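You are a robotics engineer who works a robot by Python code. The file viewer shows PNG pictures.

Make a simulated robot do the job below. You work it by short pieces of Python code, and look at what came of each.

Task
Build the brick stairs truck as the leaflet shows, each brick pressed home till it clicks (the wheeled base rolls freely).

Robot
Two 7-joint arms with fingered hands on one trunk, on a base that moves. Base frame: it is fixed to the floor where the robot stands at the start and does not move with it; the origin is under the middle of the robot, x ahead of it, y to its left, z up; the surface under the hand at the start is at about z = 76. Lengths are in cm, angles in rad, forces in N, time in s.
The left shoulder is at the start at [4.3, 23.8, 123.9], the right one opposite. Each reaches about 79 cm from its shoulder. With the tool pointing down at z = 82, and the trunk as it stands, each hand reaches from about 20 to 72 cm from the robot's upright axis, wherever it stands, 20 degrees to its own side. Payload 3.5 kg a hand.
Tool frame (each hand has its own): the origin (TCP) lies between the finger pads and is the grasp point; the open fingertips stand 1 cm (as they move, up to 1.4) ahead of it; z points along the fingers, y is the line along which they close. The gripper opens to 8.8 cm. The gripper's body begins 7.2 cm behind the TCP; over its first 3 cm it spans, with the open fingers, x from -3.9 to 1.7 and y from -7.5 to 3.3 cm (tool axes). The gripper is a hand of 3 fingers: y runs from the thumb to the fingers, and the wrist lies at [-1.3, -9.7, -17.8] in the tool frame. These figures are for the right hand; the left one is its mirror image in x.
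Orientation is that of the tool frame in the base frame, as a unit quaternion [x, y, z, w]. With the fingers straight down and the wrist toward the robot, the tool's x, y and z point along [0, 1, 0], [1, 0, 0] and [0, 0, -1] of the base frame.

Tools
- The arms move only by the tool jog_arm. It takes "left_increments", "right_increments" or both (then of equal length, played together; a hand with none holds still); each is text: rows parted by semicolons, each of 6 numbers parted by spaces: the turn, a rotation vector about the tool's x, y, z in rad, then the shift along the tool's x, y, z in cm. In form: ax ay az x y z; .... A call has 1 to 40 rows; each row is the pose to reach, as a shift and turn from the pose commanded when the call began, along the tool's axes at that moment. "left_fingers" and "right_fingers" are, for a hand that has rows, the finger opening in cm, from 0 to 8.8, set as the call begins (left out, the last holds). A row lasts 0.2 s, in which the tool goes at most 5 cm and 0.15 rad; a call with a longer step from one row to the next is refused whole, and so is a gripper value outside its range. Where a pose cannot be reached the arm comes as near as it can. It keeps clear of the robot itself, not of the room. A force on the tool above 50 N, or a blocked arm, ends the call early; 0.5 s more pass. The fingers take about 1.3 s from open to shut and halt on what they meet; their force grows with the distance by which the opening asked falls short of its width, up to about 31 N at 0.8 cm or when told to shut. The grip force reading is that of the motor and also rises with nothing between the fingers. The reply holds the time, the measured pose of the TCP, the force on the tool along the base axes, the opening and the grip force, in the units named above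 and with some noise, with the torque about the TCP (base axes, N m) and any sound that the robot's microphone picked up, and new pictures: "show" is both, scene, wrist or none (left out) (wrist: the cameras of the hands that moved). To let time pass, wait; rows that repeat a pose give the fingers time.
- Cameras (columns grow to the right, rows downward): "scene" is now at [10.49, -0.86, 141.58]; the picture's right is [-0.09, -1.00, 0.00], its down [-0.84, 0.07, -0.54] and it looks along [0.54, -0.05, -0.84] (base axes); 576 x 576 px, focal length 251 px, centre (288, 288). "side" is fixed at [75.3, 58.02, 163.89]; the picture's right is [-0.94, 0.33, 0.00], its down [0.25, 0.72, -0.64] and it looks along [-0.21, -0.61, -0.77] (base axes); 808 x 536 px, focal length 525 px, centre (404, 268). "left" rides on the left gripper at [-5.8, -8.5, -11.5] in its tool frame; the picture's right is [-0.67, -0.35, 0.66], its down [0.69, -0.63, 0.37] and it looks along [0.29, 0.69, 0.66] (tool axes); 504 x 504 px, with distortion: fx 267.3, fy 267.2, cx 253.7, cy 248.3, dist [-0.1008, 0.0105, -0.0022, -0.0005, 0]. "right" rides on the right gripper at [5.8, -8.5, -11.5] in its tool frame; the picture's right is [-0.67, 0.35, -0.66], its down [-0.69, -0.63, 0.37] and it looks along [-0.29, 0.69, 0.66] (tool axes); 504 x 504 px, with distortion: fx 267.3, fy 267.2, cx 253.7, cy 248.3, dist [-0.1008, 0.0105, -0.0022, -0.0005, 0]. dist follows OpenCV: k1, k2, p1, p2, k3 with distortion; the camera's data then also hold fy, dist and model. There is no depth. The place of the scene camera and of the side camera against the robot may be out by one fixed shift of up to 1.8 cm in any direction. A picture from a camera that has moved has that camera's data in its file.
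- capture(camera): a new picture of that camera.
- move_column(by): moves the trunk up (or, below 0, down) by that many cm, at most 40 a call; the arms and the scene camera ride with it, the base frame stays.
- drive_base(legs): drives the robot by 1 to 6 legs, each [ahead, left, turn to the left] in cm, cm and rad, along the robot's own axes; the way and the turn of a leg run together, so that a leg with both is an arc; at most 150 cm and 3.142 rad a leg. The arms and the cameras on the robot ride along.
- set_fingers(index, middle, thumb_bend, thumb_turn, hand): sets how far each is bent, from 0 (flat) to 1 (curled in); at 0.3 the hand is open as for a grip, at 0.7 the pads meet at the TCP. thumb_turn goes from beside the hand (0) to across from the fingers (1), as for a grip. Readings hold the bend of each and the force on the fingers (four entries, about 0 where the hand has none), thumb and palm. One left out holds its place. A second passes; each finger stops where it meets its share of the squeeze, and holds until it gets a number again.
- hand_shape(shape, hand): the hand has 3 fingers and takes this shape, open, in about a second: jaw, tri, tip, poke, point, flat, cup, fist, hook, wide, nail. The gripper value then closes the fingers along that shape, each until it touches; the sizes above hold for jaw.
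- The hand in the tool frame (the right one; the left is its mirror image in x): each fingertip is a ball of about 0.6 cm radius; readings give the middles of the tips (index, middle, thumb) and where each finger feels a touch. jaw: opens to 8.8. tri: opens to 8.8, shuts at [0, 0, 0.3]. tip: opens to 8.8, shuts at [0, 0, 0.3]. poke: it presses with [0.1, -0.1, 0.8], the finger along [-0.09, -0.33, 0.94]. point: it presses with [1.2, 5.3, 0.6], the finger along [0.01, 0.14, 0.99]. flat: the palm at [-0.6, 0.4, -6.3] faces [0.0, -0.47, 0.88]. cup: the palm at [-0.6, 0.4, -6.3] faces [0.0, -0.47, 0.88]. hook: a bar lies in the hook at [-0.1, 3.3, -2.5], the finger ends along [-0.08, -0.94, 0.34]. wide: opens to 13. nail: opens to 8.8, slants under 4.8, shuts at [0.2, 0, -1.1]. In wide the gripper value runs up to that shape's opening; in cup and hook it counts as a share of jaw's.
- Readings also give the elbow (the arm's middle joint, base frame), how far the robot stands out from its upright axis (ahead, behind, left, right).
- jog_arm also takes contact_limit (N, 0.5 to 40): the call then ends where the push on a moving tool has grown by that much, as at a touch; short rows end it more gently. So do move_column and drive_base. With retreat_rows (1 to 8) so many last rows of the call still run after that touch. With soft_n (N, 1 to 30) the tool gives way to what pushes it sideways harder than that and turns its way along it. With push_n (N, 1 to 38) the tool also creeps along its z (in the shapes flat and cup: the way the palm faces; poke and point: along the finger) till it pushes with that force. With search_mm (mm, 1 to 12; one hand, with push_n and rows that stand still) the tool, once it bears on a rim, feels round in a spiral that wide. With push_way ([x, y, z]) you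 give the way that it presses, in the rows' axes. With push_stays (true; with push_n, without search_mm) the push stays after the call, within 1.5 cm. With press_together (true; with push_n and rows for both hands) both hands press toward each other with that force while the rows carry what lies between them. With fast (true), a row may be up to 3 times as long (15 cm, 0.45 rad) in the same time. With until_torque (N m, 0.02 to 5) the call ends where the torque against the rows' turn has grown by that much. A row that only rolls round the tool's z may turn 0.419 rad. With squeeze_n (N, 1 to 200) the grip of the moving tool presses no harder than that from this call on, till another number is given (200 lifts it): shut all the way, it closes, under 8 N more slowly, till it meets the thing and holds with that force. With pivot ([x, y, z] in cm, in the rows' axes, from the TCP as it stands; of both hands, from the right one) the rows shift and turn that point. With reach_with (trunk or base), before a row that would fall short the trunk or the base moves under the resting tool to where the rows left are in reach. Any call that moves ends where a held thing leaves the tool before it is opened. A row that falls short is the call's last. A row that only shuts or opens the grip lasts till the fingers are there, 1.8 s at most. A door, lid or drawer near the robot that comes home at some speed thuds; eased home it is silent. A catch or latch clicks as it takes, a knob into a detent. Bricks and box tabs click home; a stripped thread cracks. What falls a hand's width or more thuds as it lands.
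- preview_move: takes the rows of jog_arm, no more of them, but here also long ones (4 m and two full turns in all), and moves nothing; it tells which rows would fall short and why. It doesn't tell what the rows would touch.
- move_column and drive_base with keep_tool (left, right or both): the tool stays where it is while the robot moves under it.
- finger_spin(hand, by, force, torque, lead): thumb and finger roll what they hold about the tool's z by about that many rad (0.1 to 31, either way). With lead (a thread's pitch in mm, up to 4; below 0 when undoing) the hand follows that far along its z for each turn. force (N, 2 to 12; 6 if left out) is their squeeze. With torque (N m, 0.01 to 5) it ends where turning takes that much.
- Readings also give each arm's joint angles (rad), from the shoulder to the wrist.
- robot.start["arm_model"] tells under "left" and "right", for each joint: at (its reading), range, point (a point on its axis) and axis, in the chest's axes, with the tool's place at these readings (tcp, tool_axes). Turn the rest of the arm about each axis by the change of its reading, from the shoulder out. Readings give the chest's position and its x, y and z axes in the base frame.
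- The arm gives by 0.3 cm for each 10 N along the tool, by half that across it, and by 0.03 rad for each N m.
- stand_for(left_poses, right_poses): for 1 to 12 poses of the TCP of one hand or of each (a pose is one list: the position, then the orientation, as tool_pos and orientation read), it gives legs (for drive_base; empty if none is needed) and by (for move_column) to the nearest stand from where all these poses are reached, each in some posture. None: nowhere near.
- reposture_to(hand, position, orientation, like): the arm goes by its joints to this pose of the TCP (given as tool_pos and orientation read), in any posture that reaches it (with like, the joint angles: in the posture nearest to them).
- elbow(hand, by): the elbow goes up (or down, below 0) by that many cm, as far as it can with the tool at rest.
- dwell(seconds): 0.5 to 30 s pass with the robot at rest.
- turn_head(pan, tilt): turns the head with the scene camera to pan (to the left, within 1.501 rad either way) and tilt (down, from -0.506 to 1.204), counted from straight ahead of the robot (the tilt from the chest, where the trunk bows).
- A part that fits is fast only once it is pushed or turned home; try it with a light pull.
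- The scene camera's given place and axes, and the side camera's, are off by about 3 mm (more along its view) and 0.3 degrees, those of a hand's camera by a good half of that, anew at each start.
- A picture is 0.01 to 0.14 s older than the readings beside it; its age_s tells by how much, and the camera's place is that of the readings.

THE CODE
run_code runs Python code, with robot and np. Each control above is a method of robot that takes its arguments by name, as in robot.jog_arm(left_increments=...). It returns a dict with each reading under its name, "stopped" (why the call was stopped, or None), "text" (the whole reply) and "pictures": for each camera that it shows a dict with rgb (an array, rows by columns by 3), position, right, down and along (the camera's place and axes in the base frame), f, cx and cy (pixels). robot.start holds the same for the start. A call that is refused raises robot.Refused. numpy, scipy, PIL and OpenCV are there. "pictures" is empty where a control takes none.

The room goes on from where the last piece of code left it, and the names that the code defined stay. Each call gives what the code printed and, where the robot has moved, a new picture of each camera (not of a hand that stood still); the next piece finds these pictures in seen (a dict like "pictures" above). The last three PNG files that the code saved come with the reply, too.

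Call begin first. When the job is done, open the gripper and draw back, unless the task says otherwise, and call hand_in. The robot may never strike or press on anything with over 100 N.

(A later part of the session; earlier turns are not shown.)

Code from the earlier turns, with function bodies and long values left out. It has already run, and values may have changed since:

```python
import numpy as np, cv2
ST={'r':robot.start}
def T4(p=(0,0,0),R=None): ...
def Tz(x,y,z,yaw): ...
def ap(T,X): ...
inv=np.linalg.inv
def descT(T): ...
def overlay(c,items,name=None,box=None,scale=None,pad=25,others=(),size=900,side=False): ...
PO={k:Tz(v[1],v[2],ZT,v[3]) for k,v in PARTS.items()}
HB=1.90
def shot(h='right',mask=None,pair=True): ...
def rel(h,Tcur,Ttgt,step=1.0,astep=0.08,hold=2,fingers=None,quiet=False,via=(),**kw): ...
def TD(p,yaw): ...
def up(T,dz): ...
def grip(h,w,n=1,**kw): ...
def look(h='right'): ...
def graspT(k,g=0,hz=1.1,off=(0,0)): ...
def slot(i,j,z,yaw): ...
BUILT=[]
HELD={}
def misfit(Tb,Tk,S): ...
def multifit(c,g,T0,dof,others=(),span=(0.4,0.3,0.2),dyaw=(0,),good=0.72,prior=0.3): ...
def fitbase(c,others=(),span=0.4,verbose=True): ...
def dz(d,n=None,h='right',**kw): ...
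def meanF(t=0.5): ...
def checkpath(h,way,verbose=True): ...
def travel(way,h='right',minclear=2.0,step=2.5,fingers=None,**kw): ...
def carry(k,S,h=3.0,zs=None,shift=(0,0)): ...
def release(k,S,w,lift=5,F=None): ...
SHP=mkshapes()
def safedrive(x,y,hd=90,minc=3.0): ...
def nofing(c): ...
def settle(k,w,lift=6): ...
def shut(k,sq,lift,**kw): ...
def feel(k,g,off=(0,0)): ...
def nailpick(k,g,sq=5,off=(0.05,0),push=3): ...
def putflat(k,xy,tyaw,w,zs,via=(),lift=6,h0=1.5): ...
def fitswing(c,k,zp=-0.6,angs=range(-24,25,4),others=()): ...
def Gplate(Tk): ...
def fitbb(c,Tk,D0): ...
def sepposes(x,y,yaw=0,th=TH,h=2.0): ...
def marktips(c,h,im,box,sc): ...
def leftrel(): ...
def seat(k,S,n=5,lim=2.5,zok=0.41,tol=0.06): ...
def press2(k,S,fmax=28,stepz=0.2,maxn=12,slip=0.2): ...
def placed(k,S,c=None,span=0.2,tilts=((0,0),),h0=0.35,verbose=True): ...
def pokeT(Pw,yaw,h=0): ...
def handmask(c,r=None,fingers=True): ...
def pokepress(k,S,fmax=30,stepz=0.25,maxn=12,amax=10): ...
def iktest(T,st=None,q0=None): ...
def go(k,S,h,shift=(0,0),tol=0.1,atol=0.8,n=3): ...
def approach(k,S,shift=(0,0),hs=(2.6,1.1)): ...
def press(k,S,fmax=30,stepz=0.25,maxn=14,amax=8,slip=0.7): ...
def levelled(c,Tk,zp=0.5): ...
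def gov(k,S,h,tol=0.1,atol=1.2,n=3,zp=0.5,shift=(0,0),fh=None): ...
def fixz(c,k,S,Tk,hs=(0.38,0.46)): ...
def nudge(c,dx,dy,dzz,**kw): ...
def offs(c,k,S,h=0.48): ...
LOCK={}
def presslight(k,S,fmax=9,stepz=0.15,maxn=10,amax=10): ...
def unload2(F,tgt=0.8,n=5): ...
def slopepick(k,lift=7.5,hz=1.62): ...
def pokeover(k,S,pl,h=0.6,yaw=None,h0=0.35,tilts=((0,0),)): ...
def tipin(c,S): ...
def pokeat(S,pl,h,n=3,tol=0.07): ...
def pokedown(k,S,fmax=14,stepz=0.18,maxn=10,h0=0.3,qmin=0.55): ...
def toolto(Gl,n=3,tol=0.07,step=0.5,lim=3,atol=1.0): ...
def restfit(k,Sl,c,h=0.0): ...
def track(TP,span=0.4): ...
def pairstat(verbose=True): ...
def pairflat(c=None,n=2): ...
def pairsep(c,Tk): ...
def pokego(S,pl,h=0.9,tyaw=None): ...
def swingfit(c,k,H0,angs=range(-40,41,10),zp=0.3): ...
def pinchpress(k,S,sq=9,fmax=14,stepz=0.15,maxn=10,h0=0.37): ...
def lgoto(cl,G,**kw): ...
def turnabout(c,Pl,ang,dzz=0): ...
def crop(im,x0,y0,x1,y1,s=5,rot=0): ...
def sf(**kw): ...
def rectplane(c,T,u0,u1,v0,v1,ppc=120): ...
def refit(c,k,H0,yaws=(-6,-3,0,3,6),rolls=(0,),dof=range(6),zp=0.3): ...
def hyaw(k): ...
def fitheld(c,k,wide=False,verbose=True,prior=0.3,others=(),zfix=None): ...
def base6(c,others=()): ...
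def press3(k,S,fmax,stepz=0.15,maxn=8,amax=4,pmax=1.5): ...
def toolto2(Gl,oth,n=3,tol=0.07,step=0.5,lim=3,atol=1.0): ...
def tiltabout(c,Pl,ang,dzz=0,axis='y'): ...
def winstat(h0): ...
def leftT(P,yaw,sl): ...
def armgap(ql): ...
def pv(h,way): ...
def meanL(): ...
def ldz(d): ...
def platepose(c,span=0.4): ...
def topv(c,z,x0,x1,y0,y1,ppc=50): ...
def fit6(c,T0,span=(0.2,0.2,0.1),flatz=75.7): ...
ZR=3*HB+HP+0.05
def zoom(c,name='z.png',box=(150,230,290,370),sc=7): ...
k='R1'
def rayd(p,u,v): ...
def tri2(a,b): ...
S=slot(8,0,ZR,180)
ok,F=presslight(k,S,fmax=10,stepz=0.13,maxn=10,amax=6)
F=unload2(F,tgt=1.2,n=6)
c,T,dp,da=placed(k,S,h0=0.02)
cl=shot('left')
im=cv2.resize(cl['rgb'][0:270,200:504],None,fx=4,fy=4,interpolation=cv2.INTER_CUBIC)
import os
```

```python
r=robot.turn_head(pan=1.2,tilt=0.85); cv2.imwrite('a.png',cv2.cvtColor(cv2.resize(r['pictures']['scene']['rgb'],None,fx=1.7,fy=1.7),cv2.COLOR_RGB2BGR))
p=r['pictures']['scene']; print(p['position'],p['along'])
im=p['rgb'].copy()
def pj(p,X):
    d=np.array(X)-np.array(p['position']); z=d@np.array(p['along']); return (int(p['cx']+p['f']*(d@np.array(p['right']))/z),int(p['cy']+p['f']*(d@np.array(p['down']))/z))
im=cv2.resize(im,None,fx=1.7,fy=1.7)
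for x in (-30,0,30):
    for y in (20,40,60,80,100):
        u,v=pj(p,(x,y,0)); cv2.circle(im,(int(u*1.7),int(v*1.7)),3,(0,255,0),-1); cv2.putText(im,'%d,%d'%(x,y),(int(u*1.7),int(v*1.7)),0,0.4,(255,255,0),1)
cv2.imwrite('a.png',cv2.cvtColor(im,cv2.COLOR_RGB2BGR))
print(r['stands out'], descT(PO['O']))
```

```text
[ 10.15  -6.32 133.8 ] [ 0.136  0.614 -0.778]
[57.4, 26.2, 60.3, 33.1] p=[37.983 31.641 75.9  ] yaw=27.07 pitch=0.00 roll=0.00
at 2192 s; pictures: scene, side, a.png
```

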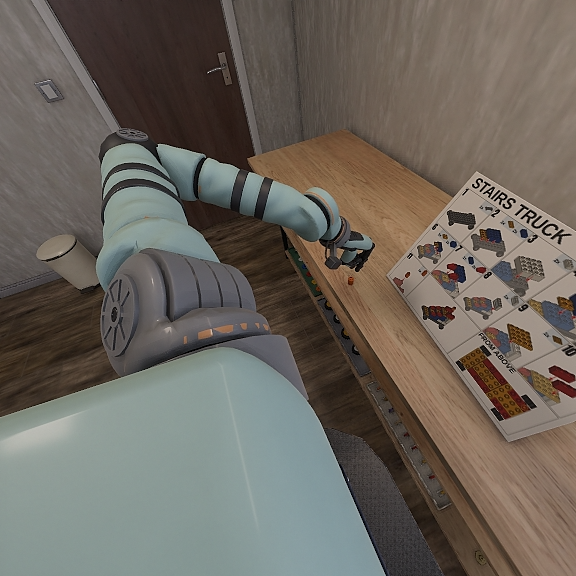

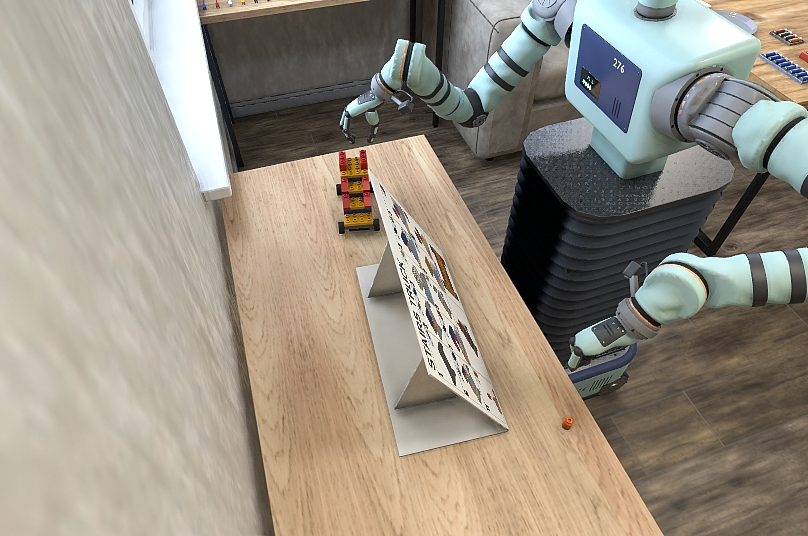

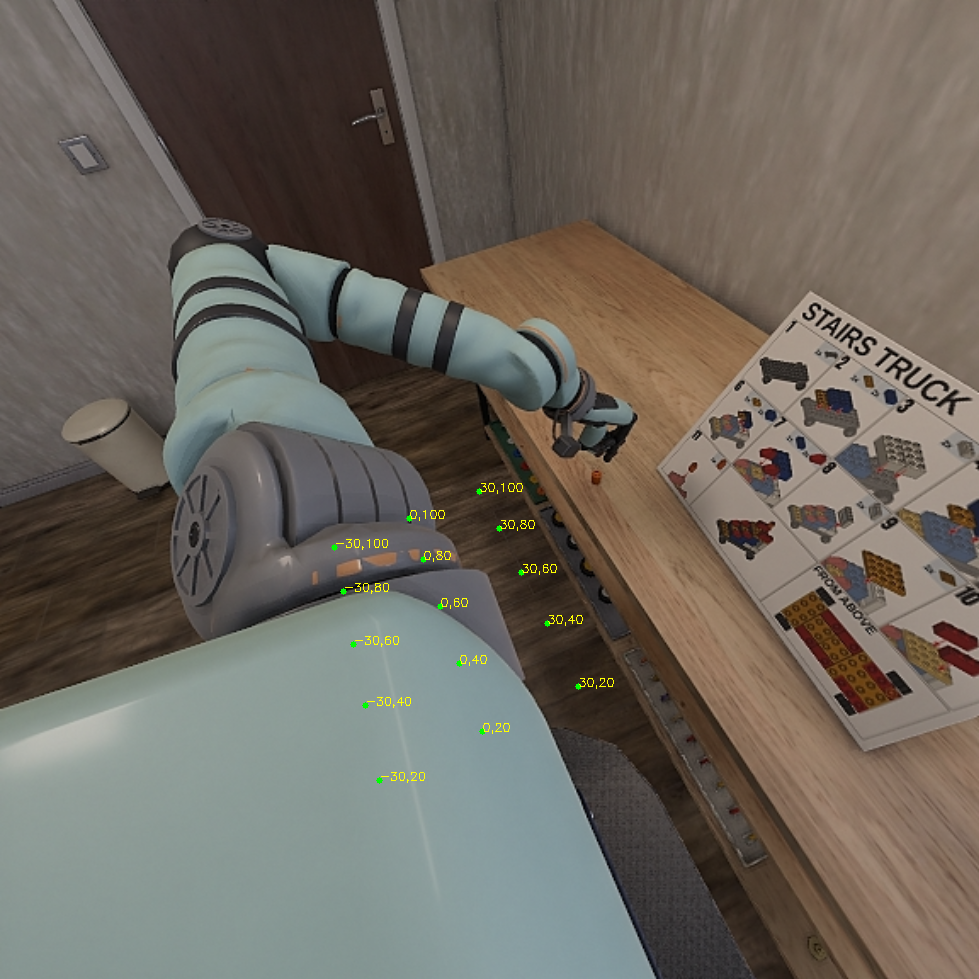

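```python
robot.turn_head(pan=0.0,tilt=0.95)
way=[TD((50,-36,93),-5),TD((42,-26,90),20),TD((37,-16,88),40)]
print(checkpath('right',way))
r=travel(way); print(r['stopped'])
safedrive(-3,28,0)
print(robot.dwell(seconds=0.5)['robot x, y, heading'])
k='O'; print(SHP['round'].__dict__.keys()); 
PO['O']=Tz(37.98,31.64,75.85,40)
G=graspT(k,0,1.4); print(checkpath('right',[up(G,8),up(G,4.5),G]))
```

```text
path: leaflet 7.8 wall 34.0 table 16.4 ikerr 0.00 q [ 0.39  0.08 -0.55  2.28  0.99 -2.23  0.9 ]
[np.float64(7.831798353608939), np.float64(34.03256427435913), np.float64(16.353981866756456), np.float64(2.596919760996047e-05)]
path: leaflet 7.8 wall 34.0 table 16.4 ikerr 0.00 q [ 0.39  0.08 -0.55  2.28  0.99 -2.23  0.9 ]
travel -> [36.89, -15.89, 87.9] F [-0.3, 0.3, 0.9] q [ 0.48  0.22 -0.64  2.29  1.04 -2.16  1.04] clear [7.9, 16.0, 47.9, 20.6] 
None
drive clear leaflet 8.2 wall 48.1
robot [-3.23, 28.78, -0.01] R [32.9, 27.54, 88.04] L [31.76, 70.57, 87.92] None []
[-3.23, 28.76, -0.01]
dict_keys(['v', 'studs', 'name', 'cyl', 'eq', 'edges', 'h', '_s'])
path: leaflet 7.1 wall 46.8 table 10.1 ikerr 0.00 q [ 0.54  0.25 -0.79  1.86  0.72 -1.55  0.8 ]
[np.float64(7.071154356868973), np.float64(46.82709409682893), np.float64(10.140914249521188), np.float64(5.841176899766113e-05)]
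at 2201 s; pictures: scene, right, left, side
```

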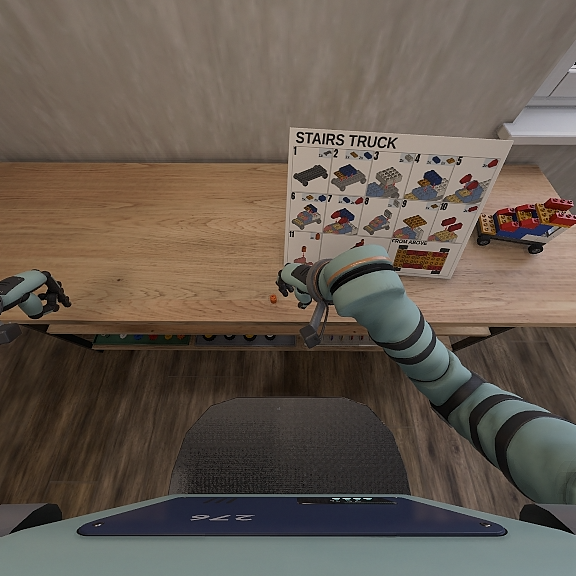

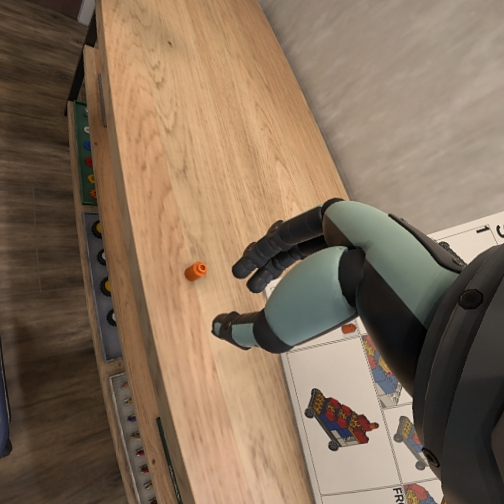

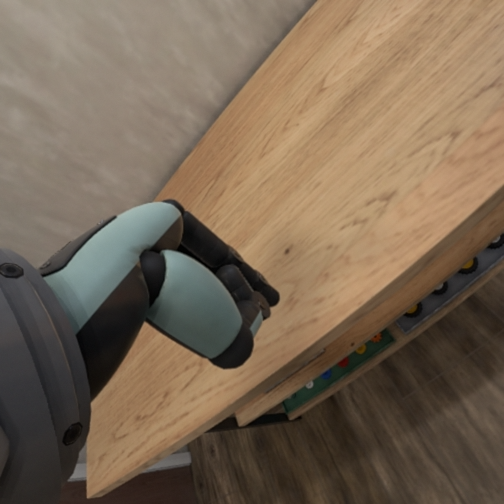

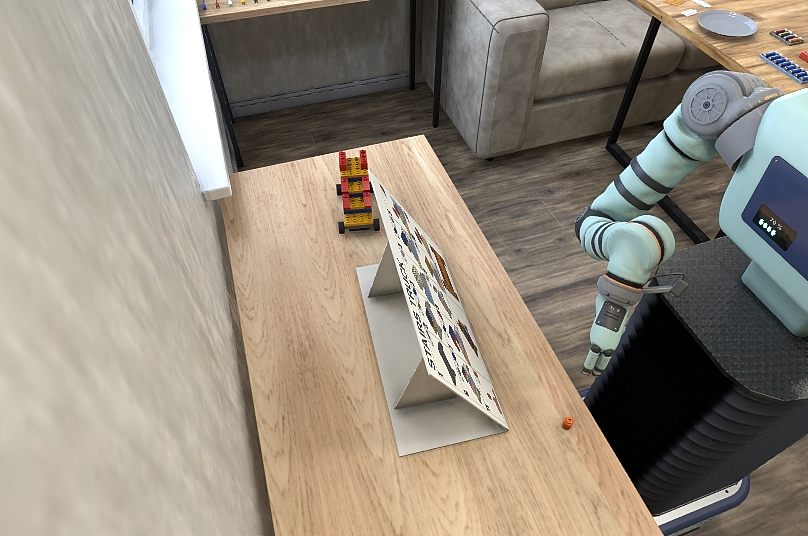

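```python
r=travel([up(G,4.0)],fingers=3.5,contact_limit=5); print(r['stopped'])
sh=SHP['round']; print(sh.cyl, sh.h, sh.studs)
c=look(); T,q=multifit(c,sh,PO['O'],(0,1,2),span=(0.6,0.6,0.2)); print(descT(T),q)
T,q=multifit(c,sh,Tz(T[0,3],T[1,3],75.85,40),(0,1),span=(0.3,0.3,0)); print(descT(T),q)
overlay(c,[(sh,T)],name='o.png',side=True,pad=15)
```

```text
path: leaflet 8.9 wall 46.8 table 14.1 ikerr 0.00 q [ 0.56  0.2  -0.72  1.94  0.81 -1.73  0.84]
travel -> [38.03, 31.62, 81.64] F [0.1, -0.1, 0.6] q [ 0.59  0.24 -0.76  1.95  0.82 -1.72  0.89] clear [8.8, 16.0, 46.8, 14.3] 
None
0.757 1.9 [[0.  0.  1.9]]
p=[37.931 31.83  75.781] yaw=40.00 pitch=0.00 roll=0.00 0.8289962825278809
p=[37.885 31.821 75.85 ] yaw=40.00 pitch=0.00 roll=0.00 0.8513011152416357
at 2205 s; pictures: scene, right, side, o.png
```

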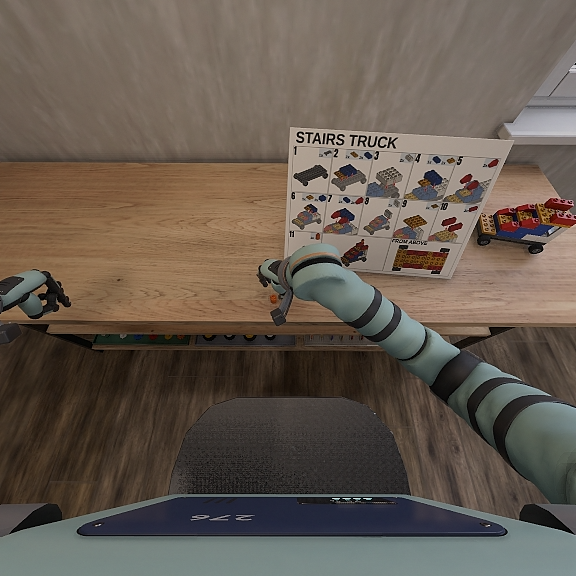

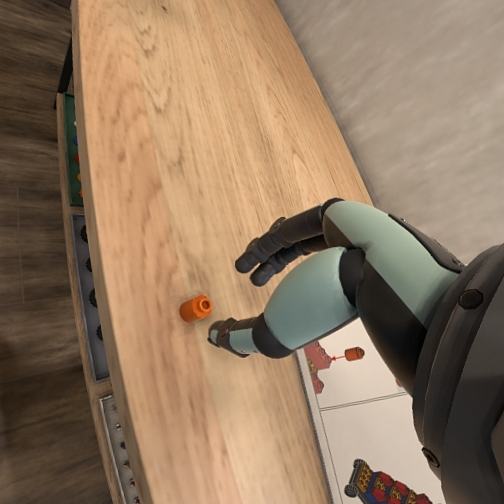

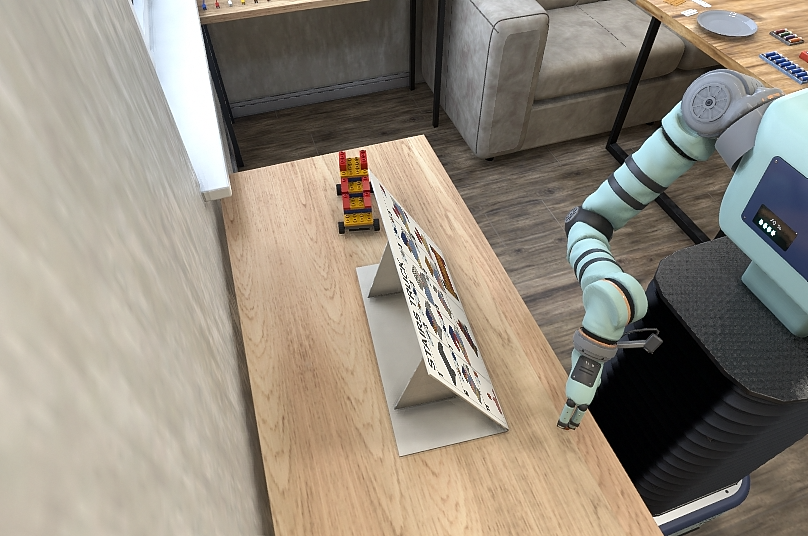

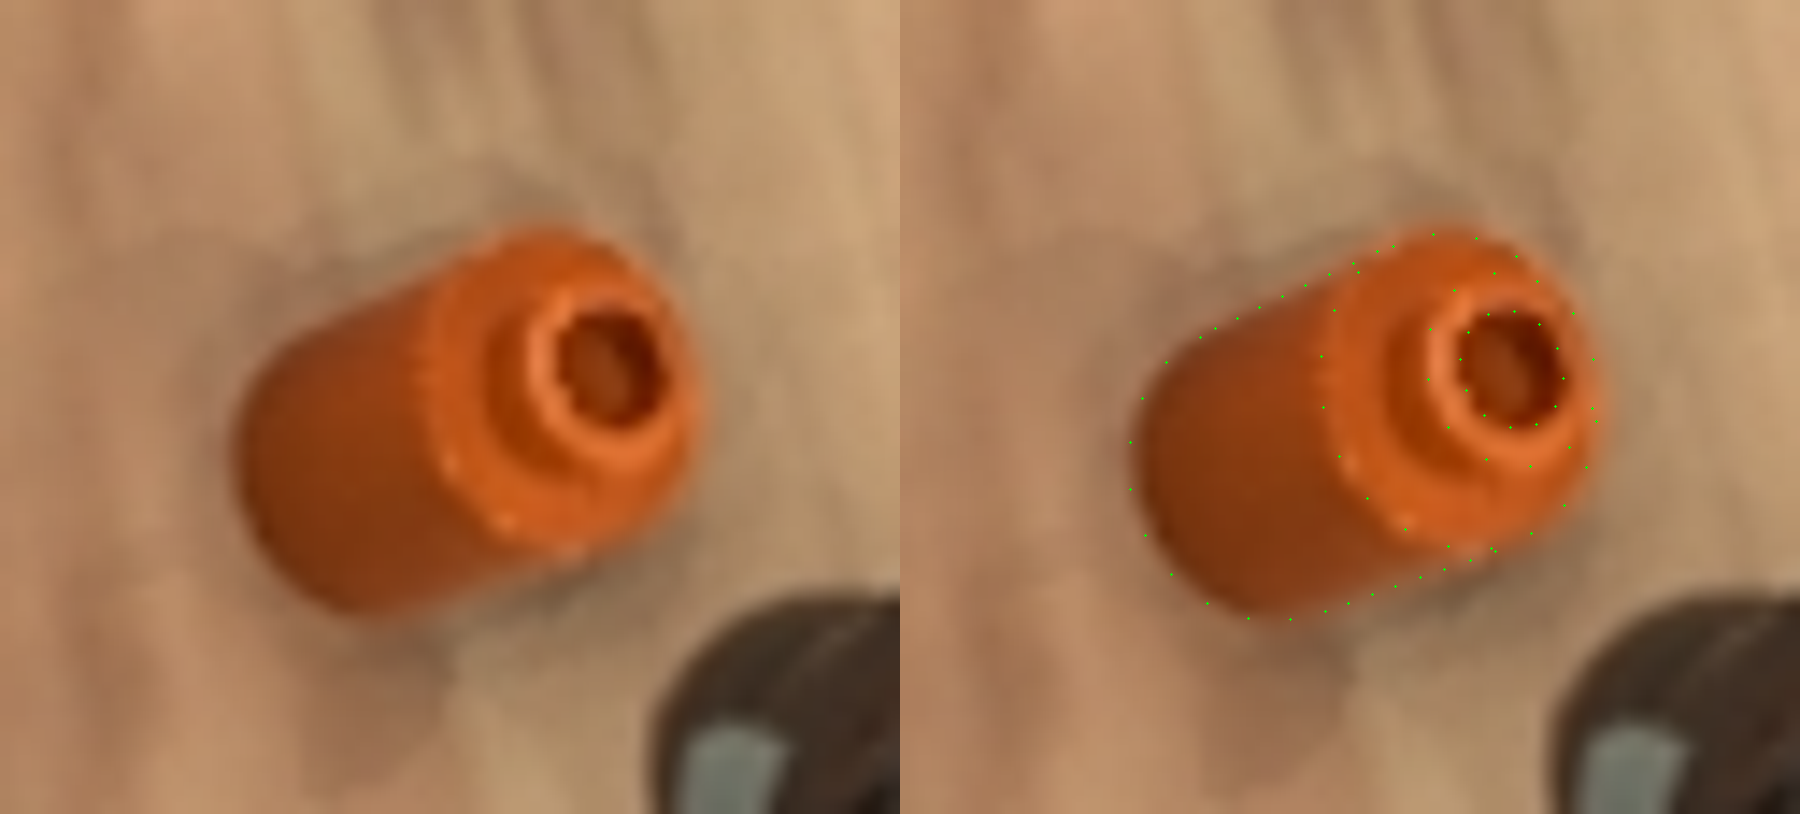

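```python
PO['O']=T
def locO(c,T0,span=0.3):
    T,q=multifit(nofing(c),sh,Tz(T0[0,3],T0[1,3],T0[2,3],40),(0,1,2),span=(span,span,0.15)); PO['O']=T
    print('  O',descT(T),'q %.2f'%q,'in tool',(inv(c['tool'])@T)[:3,3]); return T
def GO(T,h,off=(0.05,-0.05)):
    G=TD((T[0,3],T[1,3],T[2,3]+h),40); return G@T4((-off[0],-off[1],0))
r=rel('right',c['tool'],GO(T,3.4),step=0.6,quiet=True,contact_limit=3); c=look(); T=locO(c,T)
r=rel('right',c['tool'],GO(T,1.6),step=0.4,quiet=True,contact_limit=3); print(r['stopped']); c=look(); T=locO(c,T)
grip('right',2.3,4); c=look(); T=locO(c,T); print(ST['r']['right_fingertips'],ST['r']['right_width'])
overlay(nofing(c),[(sh,T)],name='o.png',side=True,pad=30)
```

```text
O p=[37.678 31.864 75.911] yaw=40.00 pitch=0.00 roll=0.00 q 0.81 in tool [ 0.299 -0.127  3.257]
None
  O p=[37.512 31.837 76.04 ] yaw=40.00 pitch=0.00 roll=0.00 q 0.78 in tool [ 0.088 -0.073  1.512]
  O p=[37.617 31.842 75.93 ] yaw=40.00 pitch=0.00 roll=0.00 q 0.76 in tool [0.021 0.008 1.632]
[[0.68, 1.66, 0.38], [-0.69, 1.75, 0.27], [-0.04, -1.86, 0.31]] 2.16
at 2210 s; pictures: scene, right, side, o.png
```

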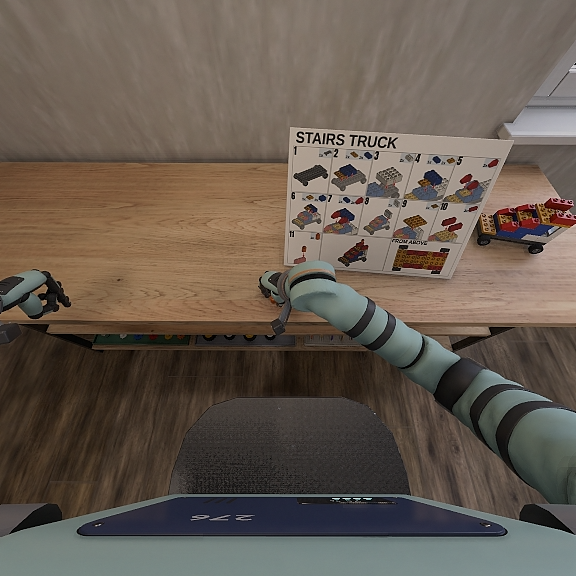

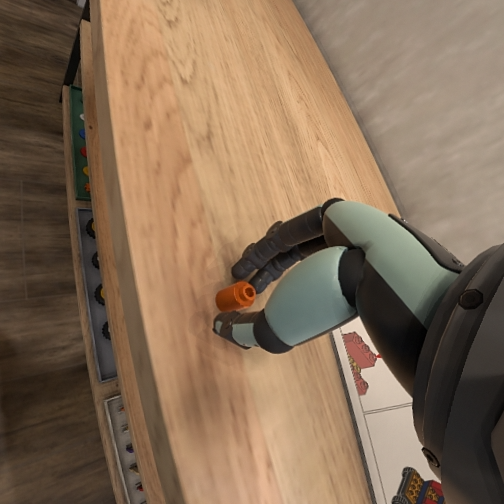

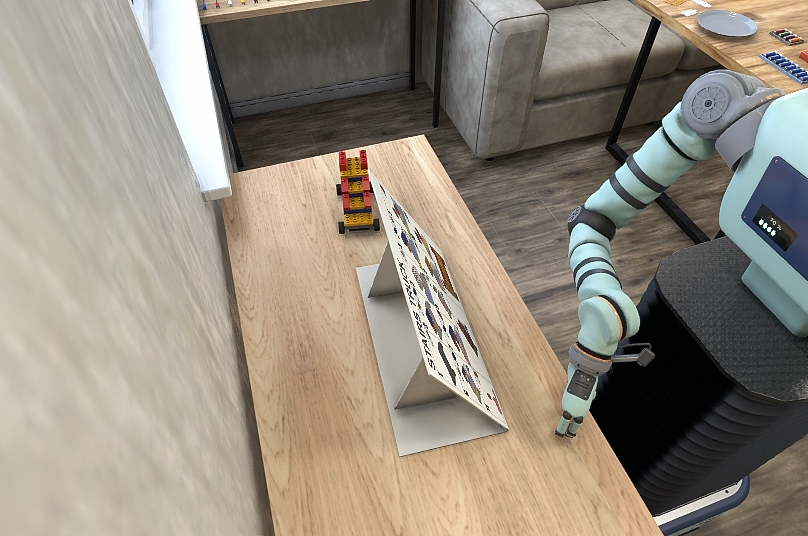

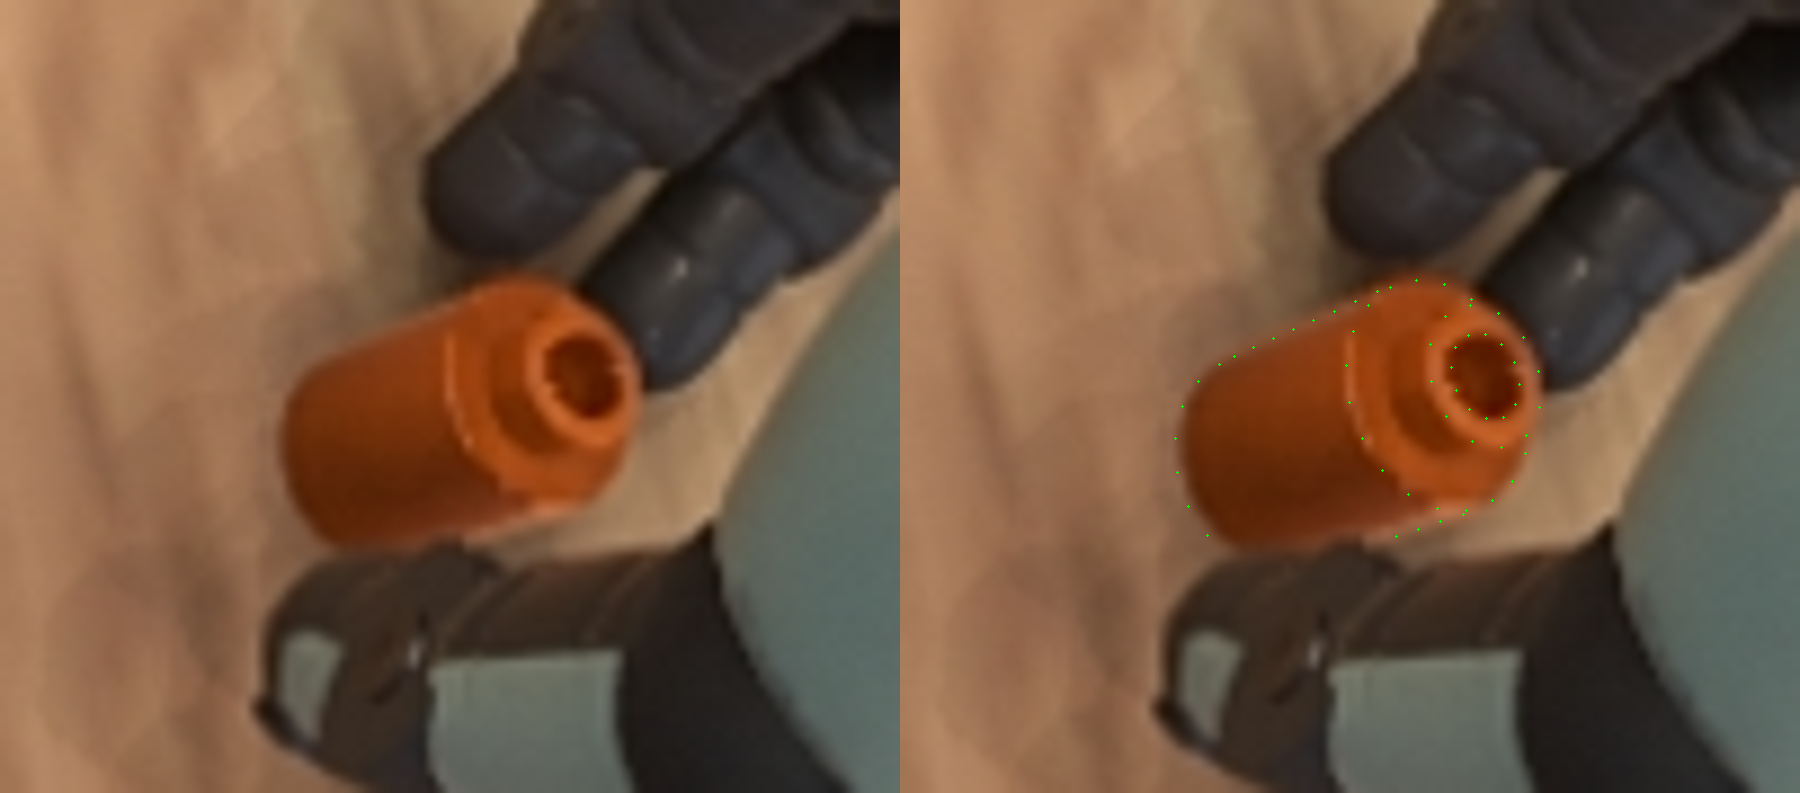

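```python
r=dz(0.2,2,contact_limit=2); c=look(); T=locO(c,T); print(c['tool'][:3,3])
grip('right',0,8,squeeze_n=5); F=meanF(); c=look(); print(ST['r'].get('right_touch'),ST['r']['right_fingertips'],ST['r']['right_width'])
T,q=multifit(nofing(c),sh,T,(0,1,2,3,4),span=(0.2,0.2,0.1)); H=inv(c['tool'])@T; print(q,H[:3,3],H[:3,2])
overlay(nofing(c),[(sh,T)],name='o.png',side=True,pad=30)
```

```text
O p=[37.529 31.838 75.926] yaw=40.00 pitch=0.00 roll=0.00 q 0.81 in tool [ 0.098 -0.176  1.35 ]
[37.728 31.875 77.276]
  F [-0.1, 0.02, 0.24] M [0.02, 0.03, -0.04] fingers [3.2, 1.8, 0.0, 0.1, 5.4, 0.0] 
[[0.63, 0.59, 0.37], [-0.41, 0.46, 0.32], [0.05, -0.89, 0.35]] [[0.9, 0.65, 0.41], [-0.66, 0.91, 0.35], [0.04, -1.34, 0.34]] 0.57
0.8783068783068783 [-0.027 -0.185  1.394] [ 0.025 -0.012 -1.   ]
at 2213 s; pictures: scene, right, side, o.png
```

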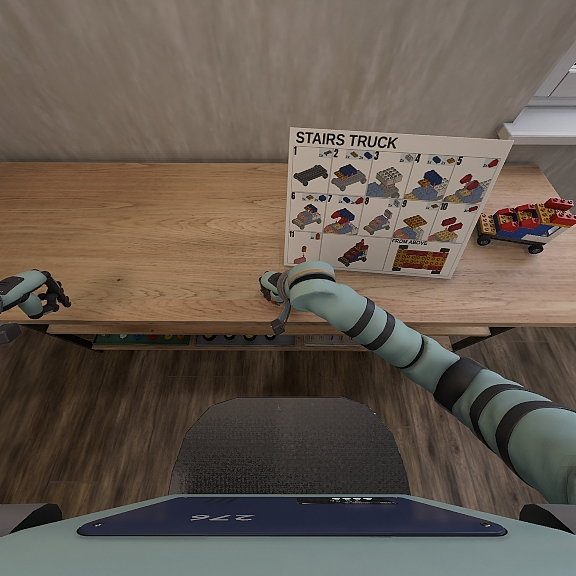

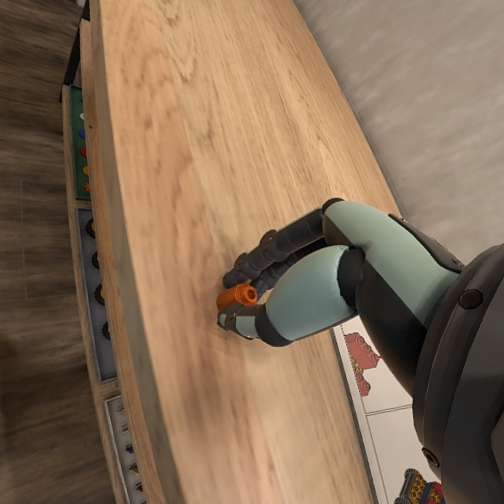

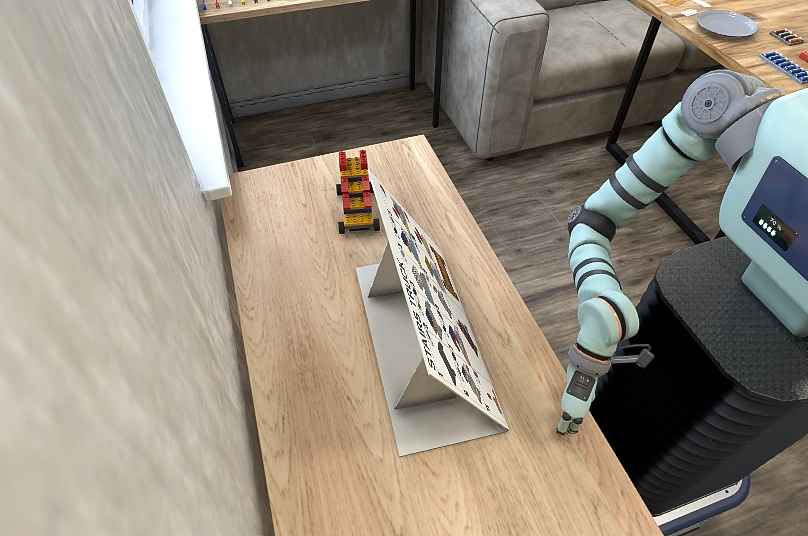

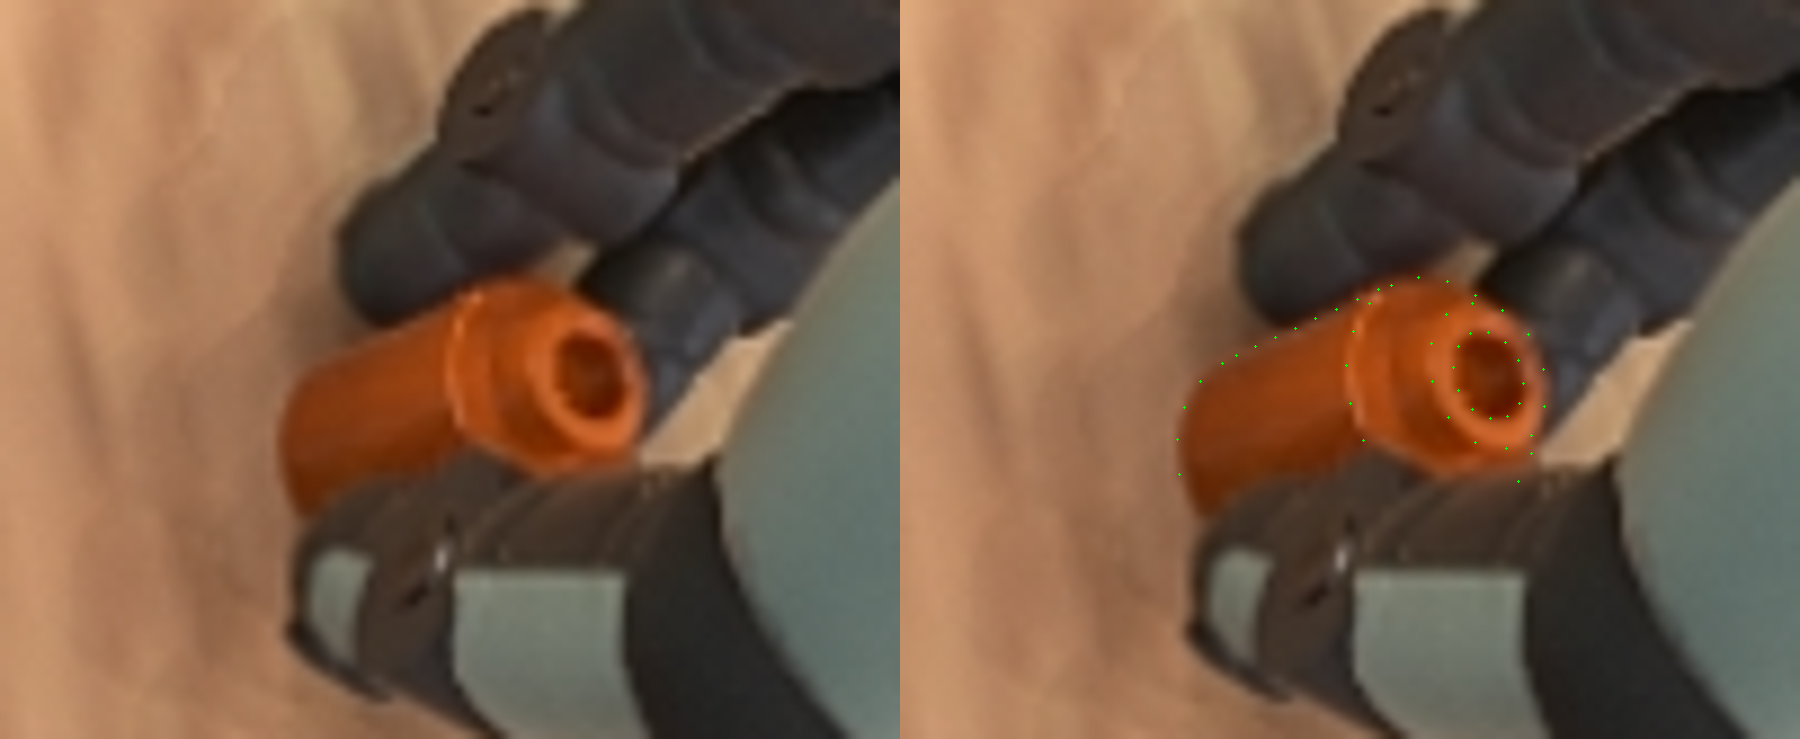

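```python
HELD['O']=H
LOCK['O']=(0,1,2,3,4)
dz(-0.3,2)
for i in range(3):
    F=meanF(5); c=look(); Tk=fitheld(c,'O'); print(ST['r'].get('right_touch'),ST['r']['right_fingertips'],ST['r']['right_width'])
overlay(nofing(c),[(sh,Tk)],name='o.png',side=True,pad=30)
```

```text
F [0.02, 0.1, 0.06] M [-0.01, -0.01, -0.03] fingers [4.5, 2.0, 0.0, 0.0, 6.2, 0.0] 
held O in tool [-0.054 -0.255  1.295] up [ 0.073  0.004 -0.997] x [-0.007  1.     0.003] q 0.91
[[0.44, 0.48, 0.43], [-0.57, 0.49, 0.23], [-0.03, -0.88, 0.34]] [[0.79, 0.8, 0.48], [-0.79, 0.94, 0.32], [0.04, -1.34, 0.34]] 0.57
  F [-0.05, -0.02, 0.03] M [-0.01, 0.0, -0.04] fingers [4.1, 2.0, 0.1, 0.0, 5.6, 0.1] 
held O in tool [-0.067 -0.246  1.368] up [ 0.038  0.025 -0.999] x [-0.009  1.     0.025] q 0.92
[[0.53, 0.48, 0.38], [-0.48, 0.52, 0.38], [-0.21, -0.83, 0.27]] [[0.84, 0.63, 0.44], [-0.73, 0.93, 0.4], [-0.05, -1.25, 0.32]] 0.49
  F [-0.02, -0.02, -0.08] M [0.03, -0.03, -0.01] fingers [4.6, 2.3, 0.0, 0.1, 6.1, 0.0] 
held O in tool [-0.08  -0.175  1.409] up [ 0.023 -0.013 -1.   ] x [-0.007  1.    -0.013] q 0.81
[[0.51, 0.57, 0.39], [-0.49, 0.53, 0.38], [-0.04, -0.89, 0.34]] [[0.84, 0.63, 0.44], [-0.81, 0.94, 0.35], [-0.04, -1.27, 0.29]] 0.5
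at 2229 s; pictures: scene, side, o.png
```

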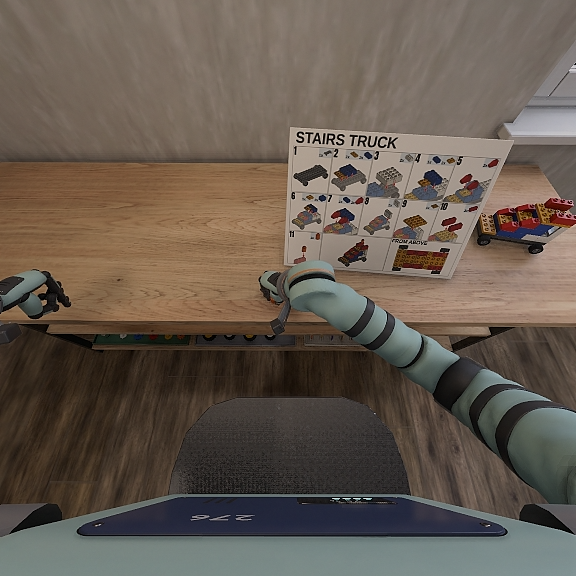

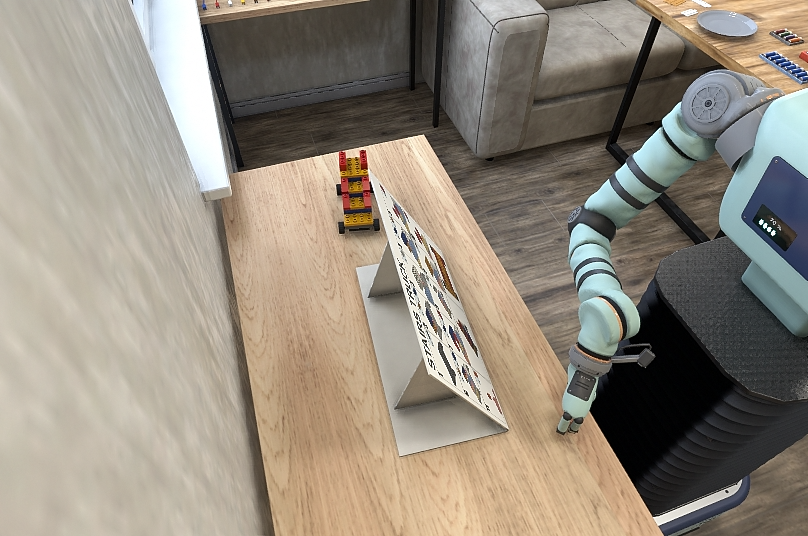

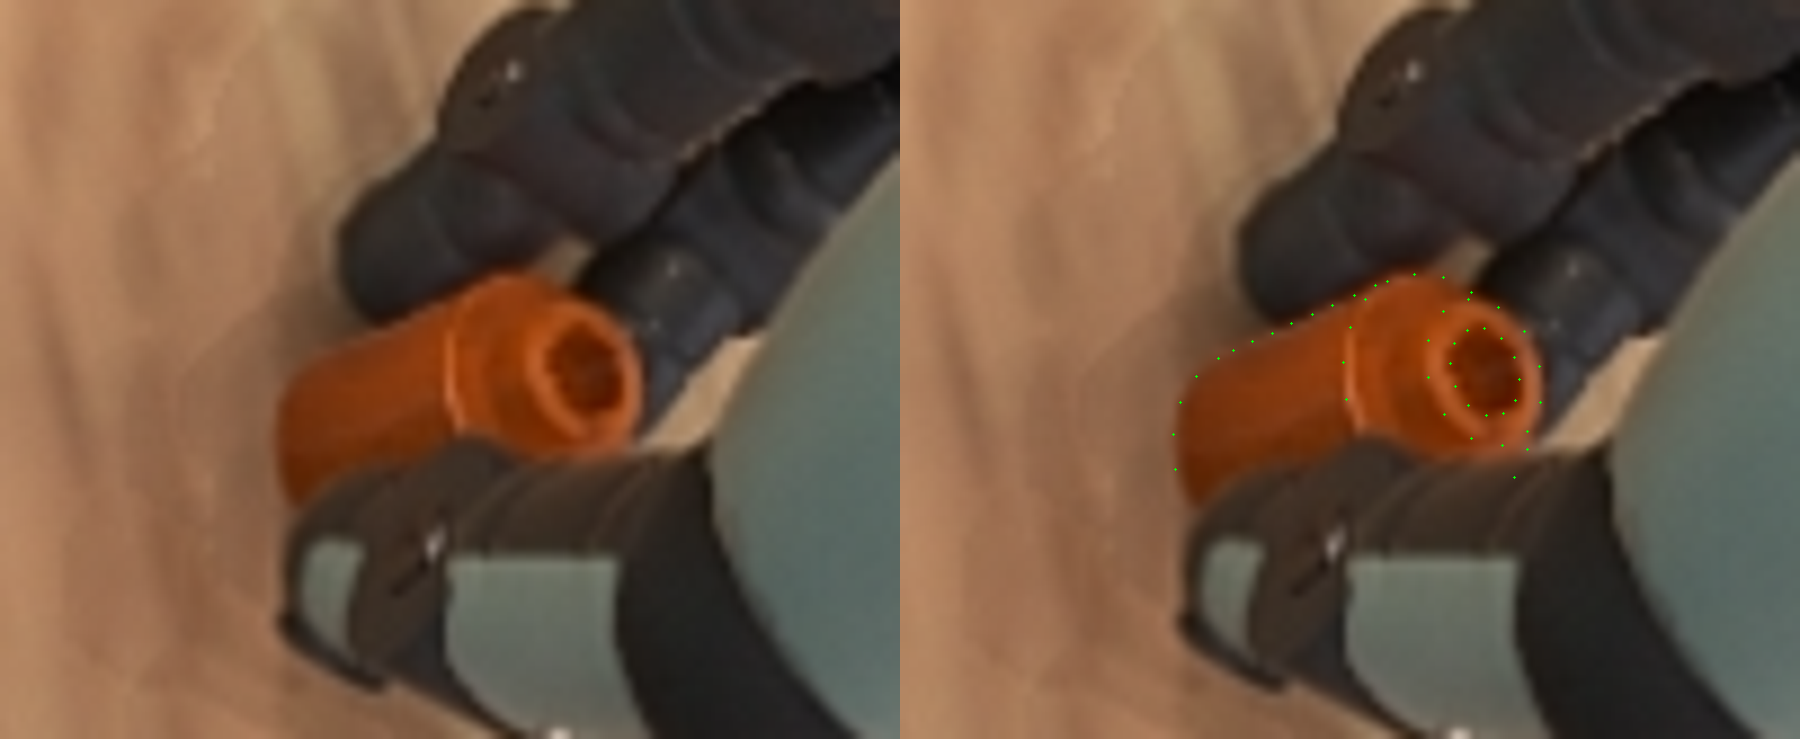

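```python
r=travel([up(c['tool'],3),TD((36,28,86),35)],step=1.5); print(r['stopped'])
c=look(); Tk=fitheld(c,'O')
safedrive(-2,-14.5,0)
print(robot.dwell(seconds=0.5)['robot x, y, heading'])
robot.turn_head(pan=-0.3,tilt=0.9)
c=look(); Tk=fitheld(c,'O'); print(ST['r'].get('right_touch'))
r=travel([TD((42,-27,90),20),TD((51,-37,94),-5)],step=2); print(r['stopped'])
c=look(); Tk=fitheld(c,'O'); Tb=fitbase(c,[(sh,Tk)],0.6)
```

```text
path: leaflet 8.9 wall 47.3 table 13.0 ikerr 0.00 q [ 0.55  0.27 -0.67  2.15  0.95 -1.99  1.06]
travel -> [36.15, 27.88, 86.15] F [-0.4, -0.2, -0.8] q [ 0.54  0.25 -0.66  2.16  0.94 -2.02  1.06] clear [11.4, 16.0, 48.5, 18.8] 
None
held O in tool [-0.072 -0.153  1.434] up [ 0.011 -0.007 -1.   ] x [-0.007  1.    -0.007] q 0.92
drive clear leaflet 6.8 wall 47.5
robot [-1.79, -14.39, 0.003] R [37.71, -14.18, 86.16] L [32.54, 28.37, 88.07] None []
[-1.8, -14.37, 0.003]
held O in tool [-0.045 -0.224  1.323] up [ 0.051  0.004 -0.999] x [-0.008  1.     0.004] q 0.86
[[0.55, 0.34, 0.38], [-0.55, 0.56, 0.24], [-0.01, -0.9, 0.3]]
path: leaflet 6.2 wall 33.0 table 18.2 ikerr 0.00 q [ 0.67  0.59 -0.19  2.01  1.21 -2.21  1.41]
travel -> [51.12, -37.11, 93.98] F [-0.3, -0.4, -0.1] q [ 0.66  0.49 -0.12  2.01  1.17 -2.29  1.36] clear [19.1, 18.0, 32.9, 17.1] 
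None
held O in tool [-0.157 -0.049  1.53 ] up [ 0.028  0.047 -0.999] x [-0.01   0.999  0.047] q 0.91
base p=[ 57.215 -31.474  78.846] yaw=-102.46 pitch=0.00 roll=0.00 q 0.80 moved [ 0.212  0.014 -0.124]
at 2239 s; pictures: scene, right, left, side
```

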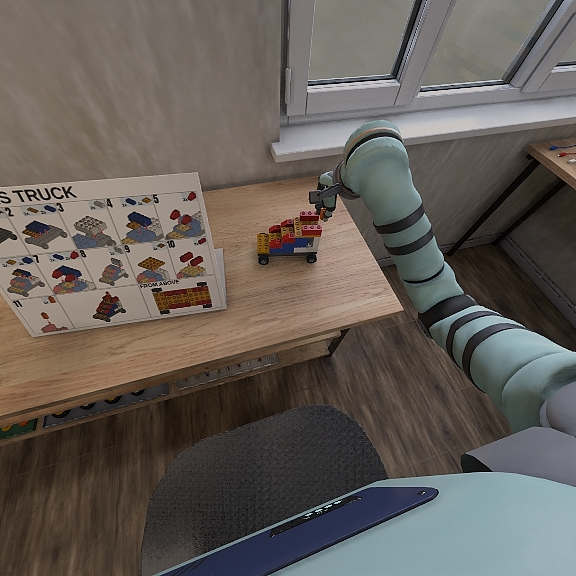

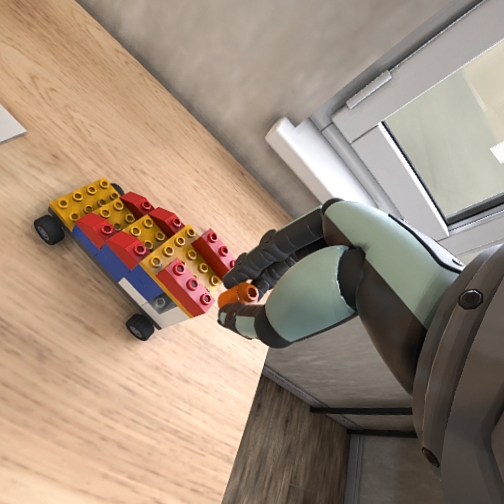

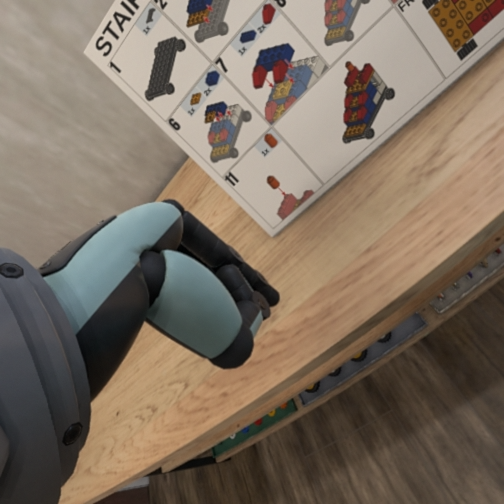

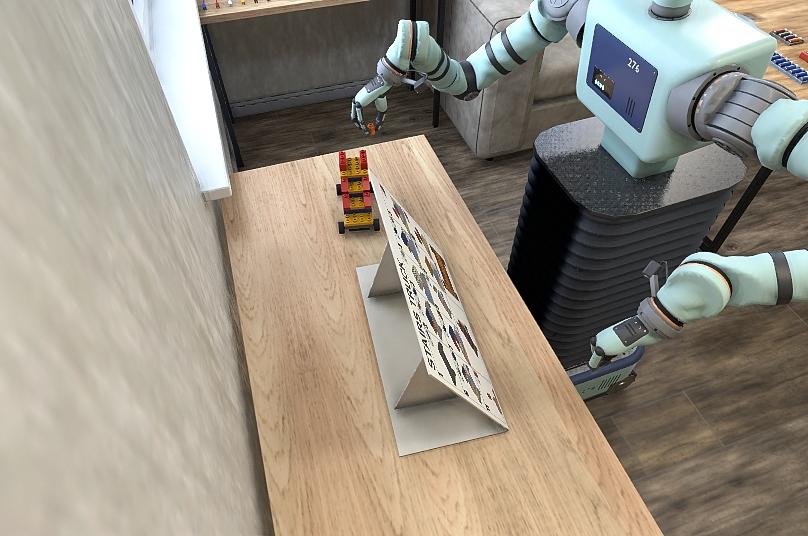

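```python
k='O'
H=np.eye(4); n=np.array([0.03,0.005,-1]); n/=np.linalg.norm(n); xa=np.array([0,1.,0]); xa-=n*(n@xa); xa/=np.linalg.norm(xa)
H[:3,0]=xa; H[:3,2]=n; H[:3,1]=np.cross(n,xa); H[:3,3]=(-0.06,-0.18,1.40); HELD[k]=H; LOCK[k]=(0,1)
S=slot(9,3,ZR+HB+0.04,90)
carry(k,S,h=3.0,zs=94)
def measR2(c,Tk):
    S2=dict(BUILT)['R2']; Tb=fitbase(c,[(sh,Tk)],0,verbose=False)
    T,q=multifit(c,SHP['b13'],Tb@S2,(0,1,2,5),others=[(sh,Tk)],span=(0.1,0.1,0.1)); 
    P=ap(inv(Tb)@T,np.array([[1.6,0,HB]]))[0]-S[:3,3]; print('  R2',misfit(Tb,T,S2),'q %.2f'%q,'stud off',P); return T
c=look(); Tk=fitheld(c,k); T2=measR2(c,Tk)
c,Tk,Tb=go(k,S,1.6,tol=0.12,atol=2,n=2); T2=measR2(c,Tk); zoom(c,box=(170,240,290,360),sc=8)
```

```text
path: leaflet 16.1 wall 26.0 table 14.6 ikerr 0.00 q [ 0.77  0.5  -0.16  1.67  0.94 -1.96  1.24]
travel -> [57.85, -39.05, 91.81] F [-0.2, 0.0, 0.1] q [ 0.76  0.5  -0.15  1.7   0.96 -2.    1.25] clear [16.3, 18.0, 26.3, 16.2] 
held O in tool [-0.107 -0.06   1.399] up [ 0.03   0.005 -1.   ] x [-0.     1.     0.005] q 0.78
base p=[ 57.031 -31.345  78.862] yaw=-102.44 pitch=0.00 roll=0.00 q 0.66 moved [-0.183  0.129  0.016]
  misfit [0.024 0.038 3.07 ] [ 0.06 -0.1   0.45]
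held O in tool [-0.107 -0.06   1.399] up [ 0.03   0.005 -1.   ] x [-0.     1.     0.005] q 0.75
  R2 (array([-0.045, -0.026,  0.08 ]), array([ 0.   ,  0.   , -1.164])) q 0.83 stud off [-0.045 -0.058  0.04 ]
  go [0.025 0.038 3.07 ] [ 0.06 -0.1   0.45] q 0.77 0.65
  go [-0.063 -0.002  1.47 ] [ 0.05 -0.25 -0.1 ] q 0.61 0.70
  R2 (array([-0.036, -0.027,  0.081]), array([ 0.   ,  0.   , -1.174])) q 0.81 stud off [-0.036 -0.059  0.041]
at 2242 s; pictures: scene, right, side, a.png, z.png
```

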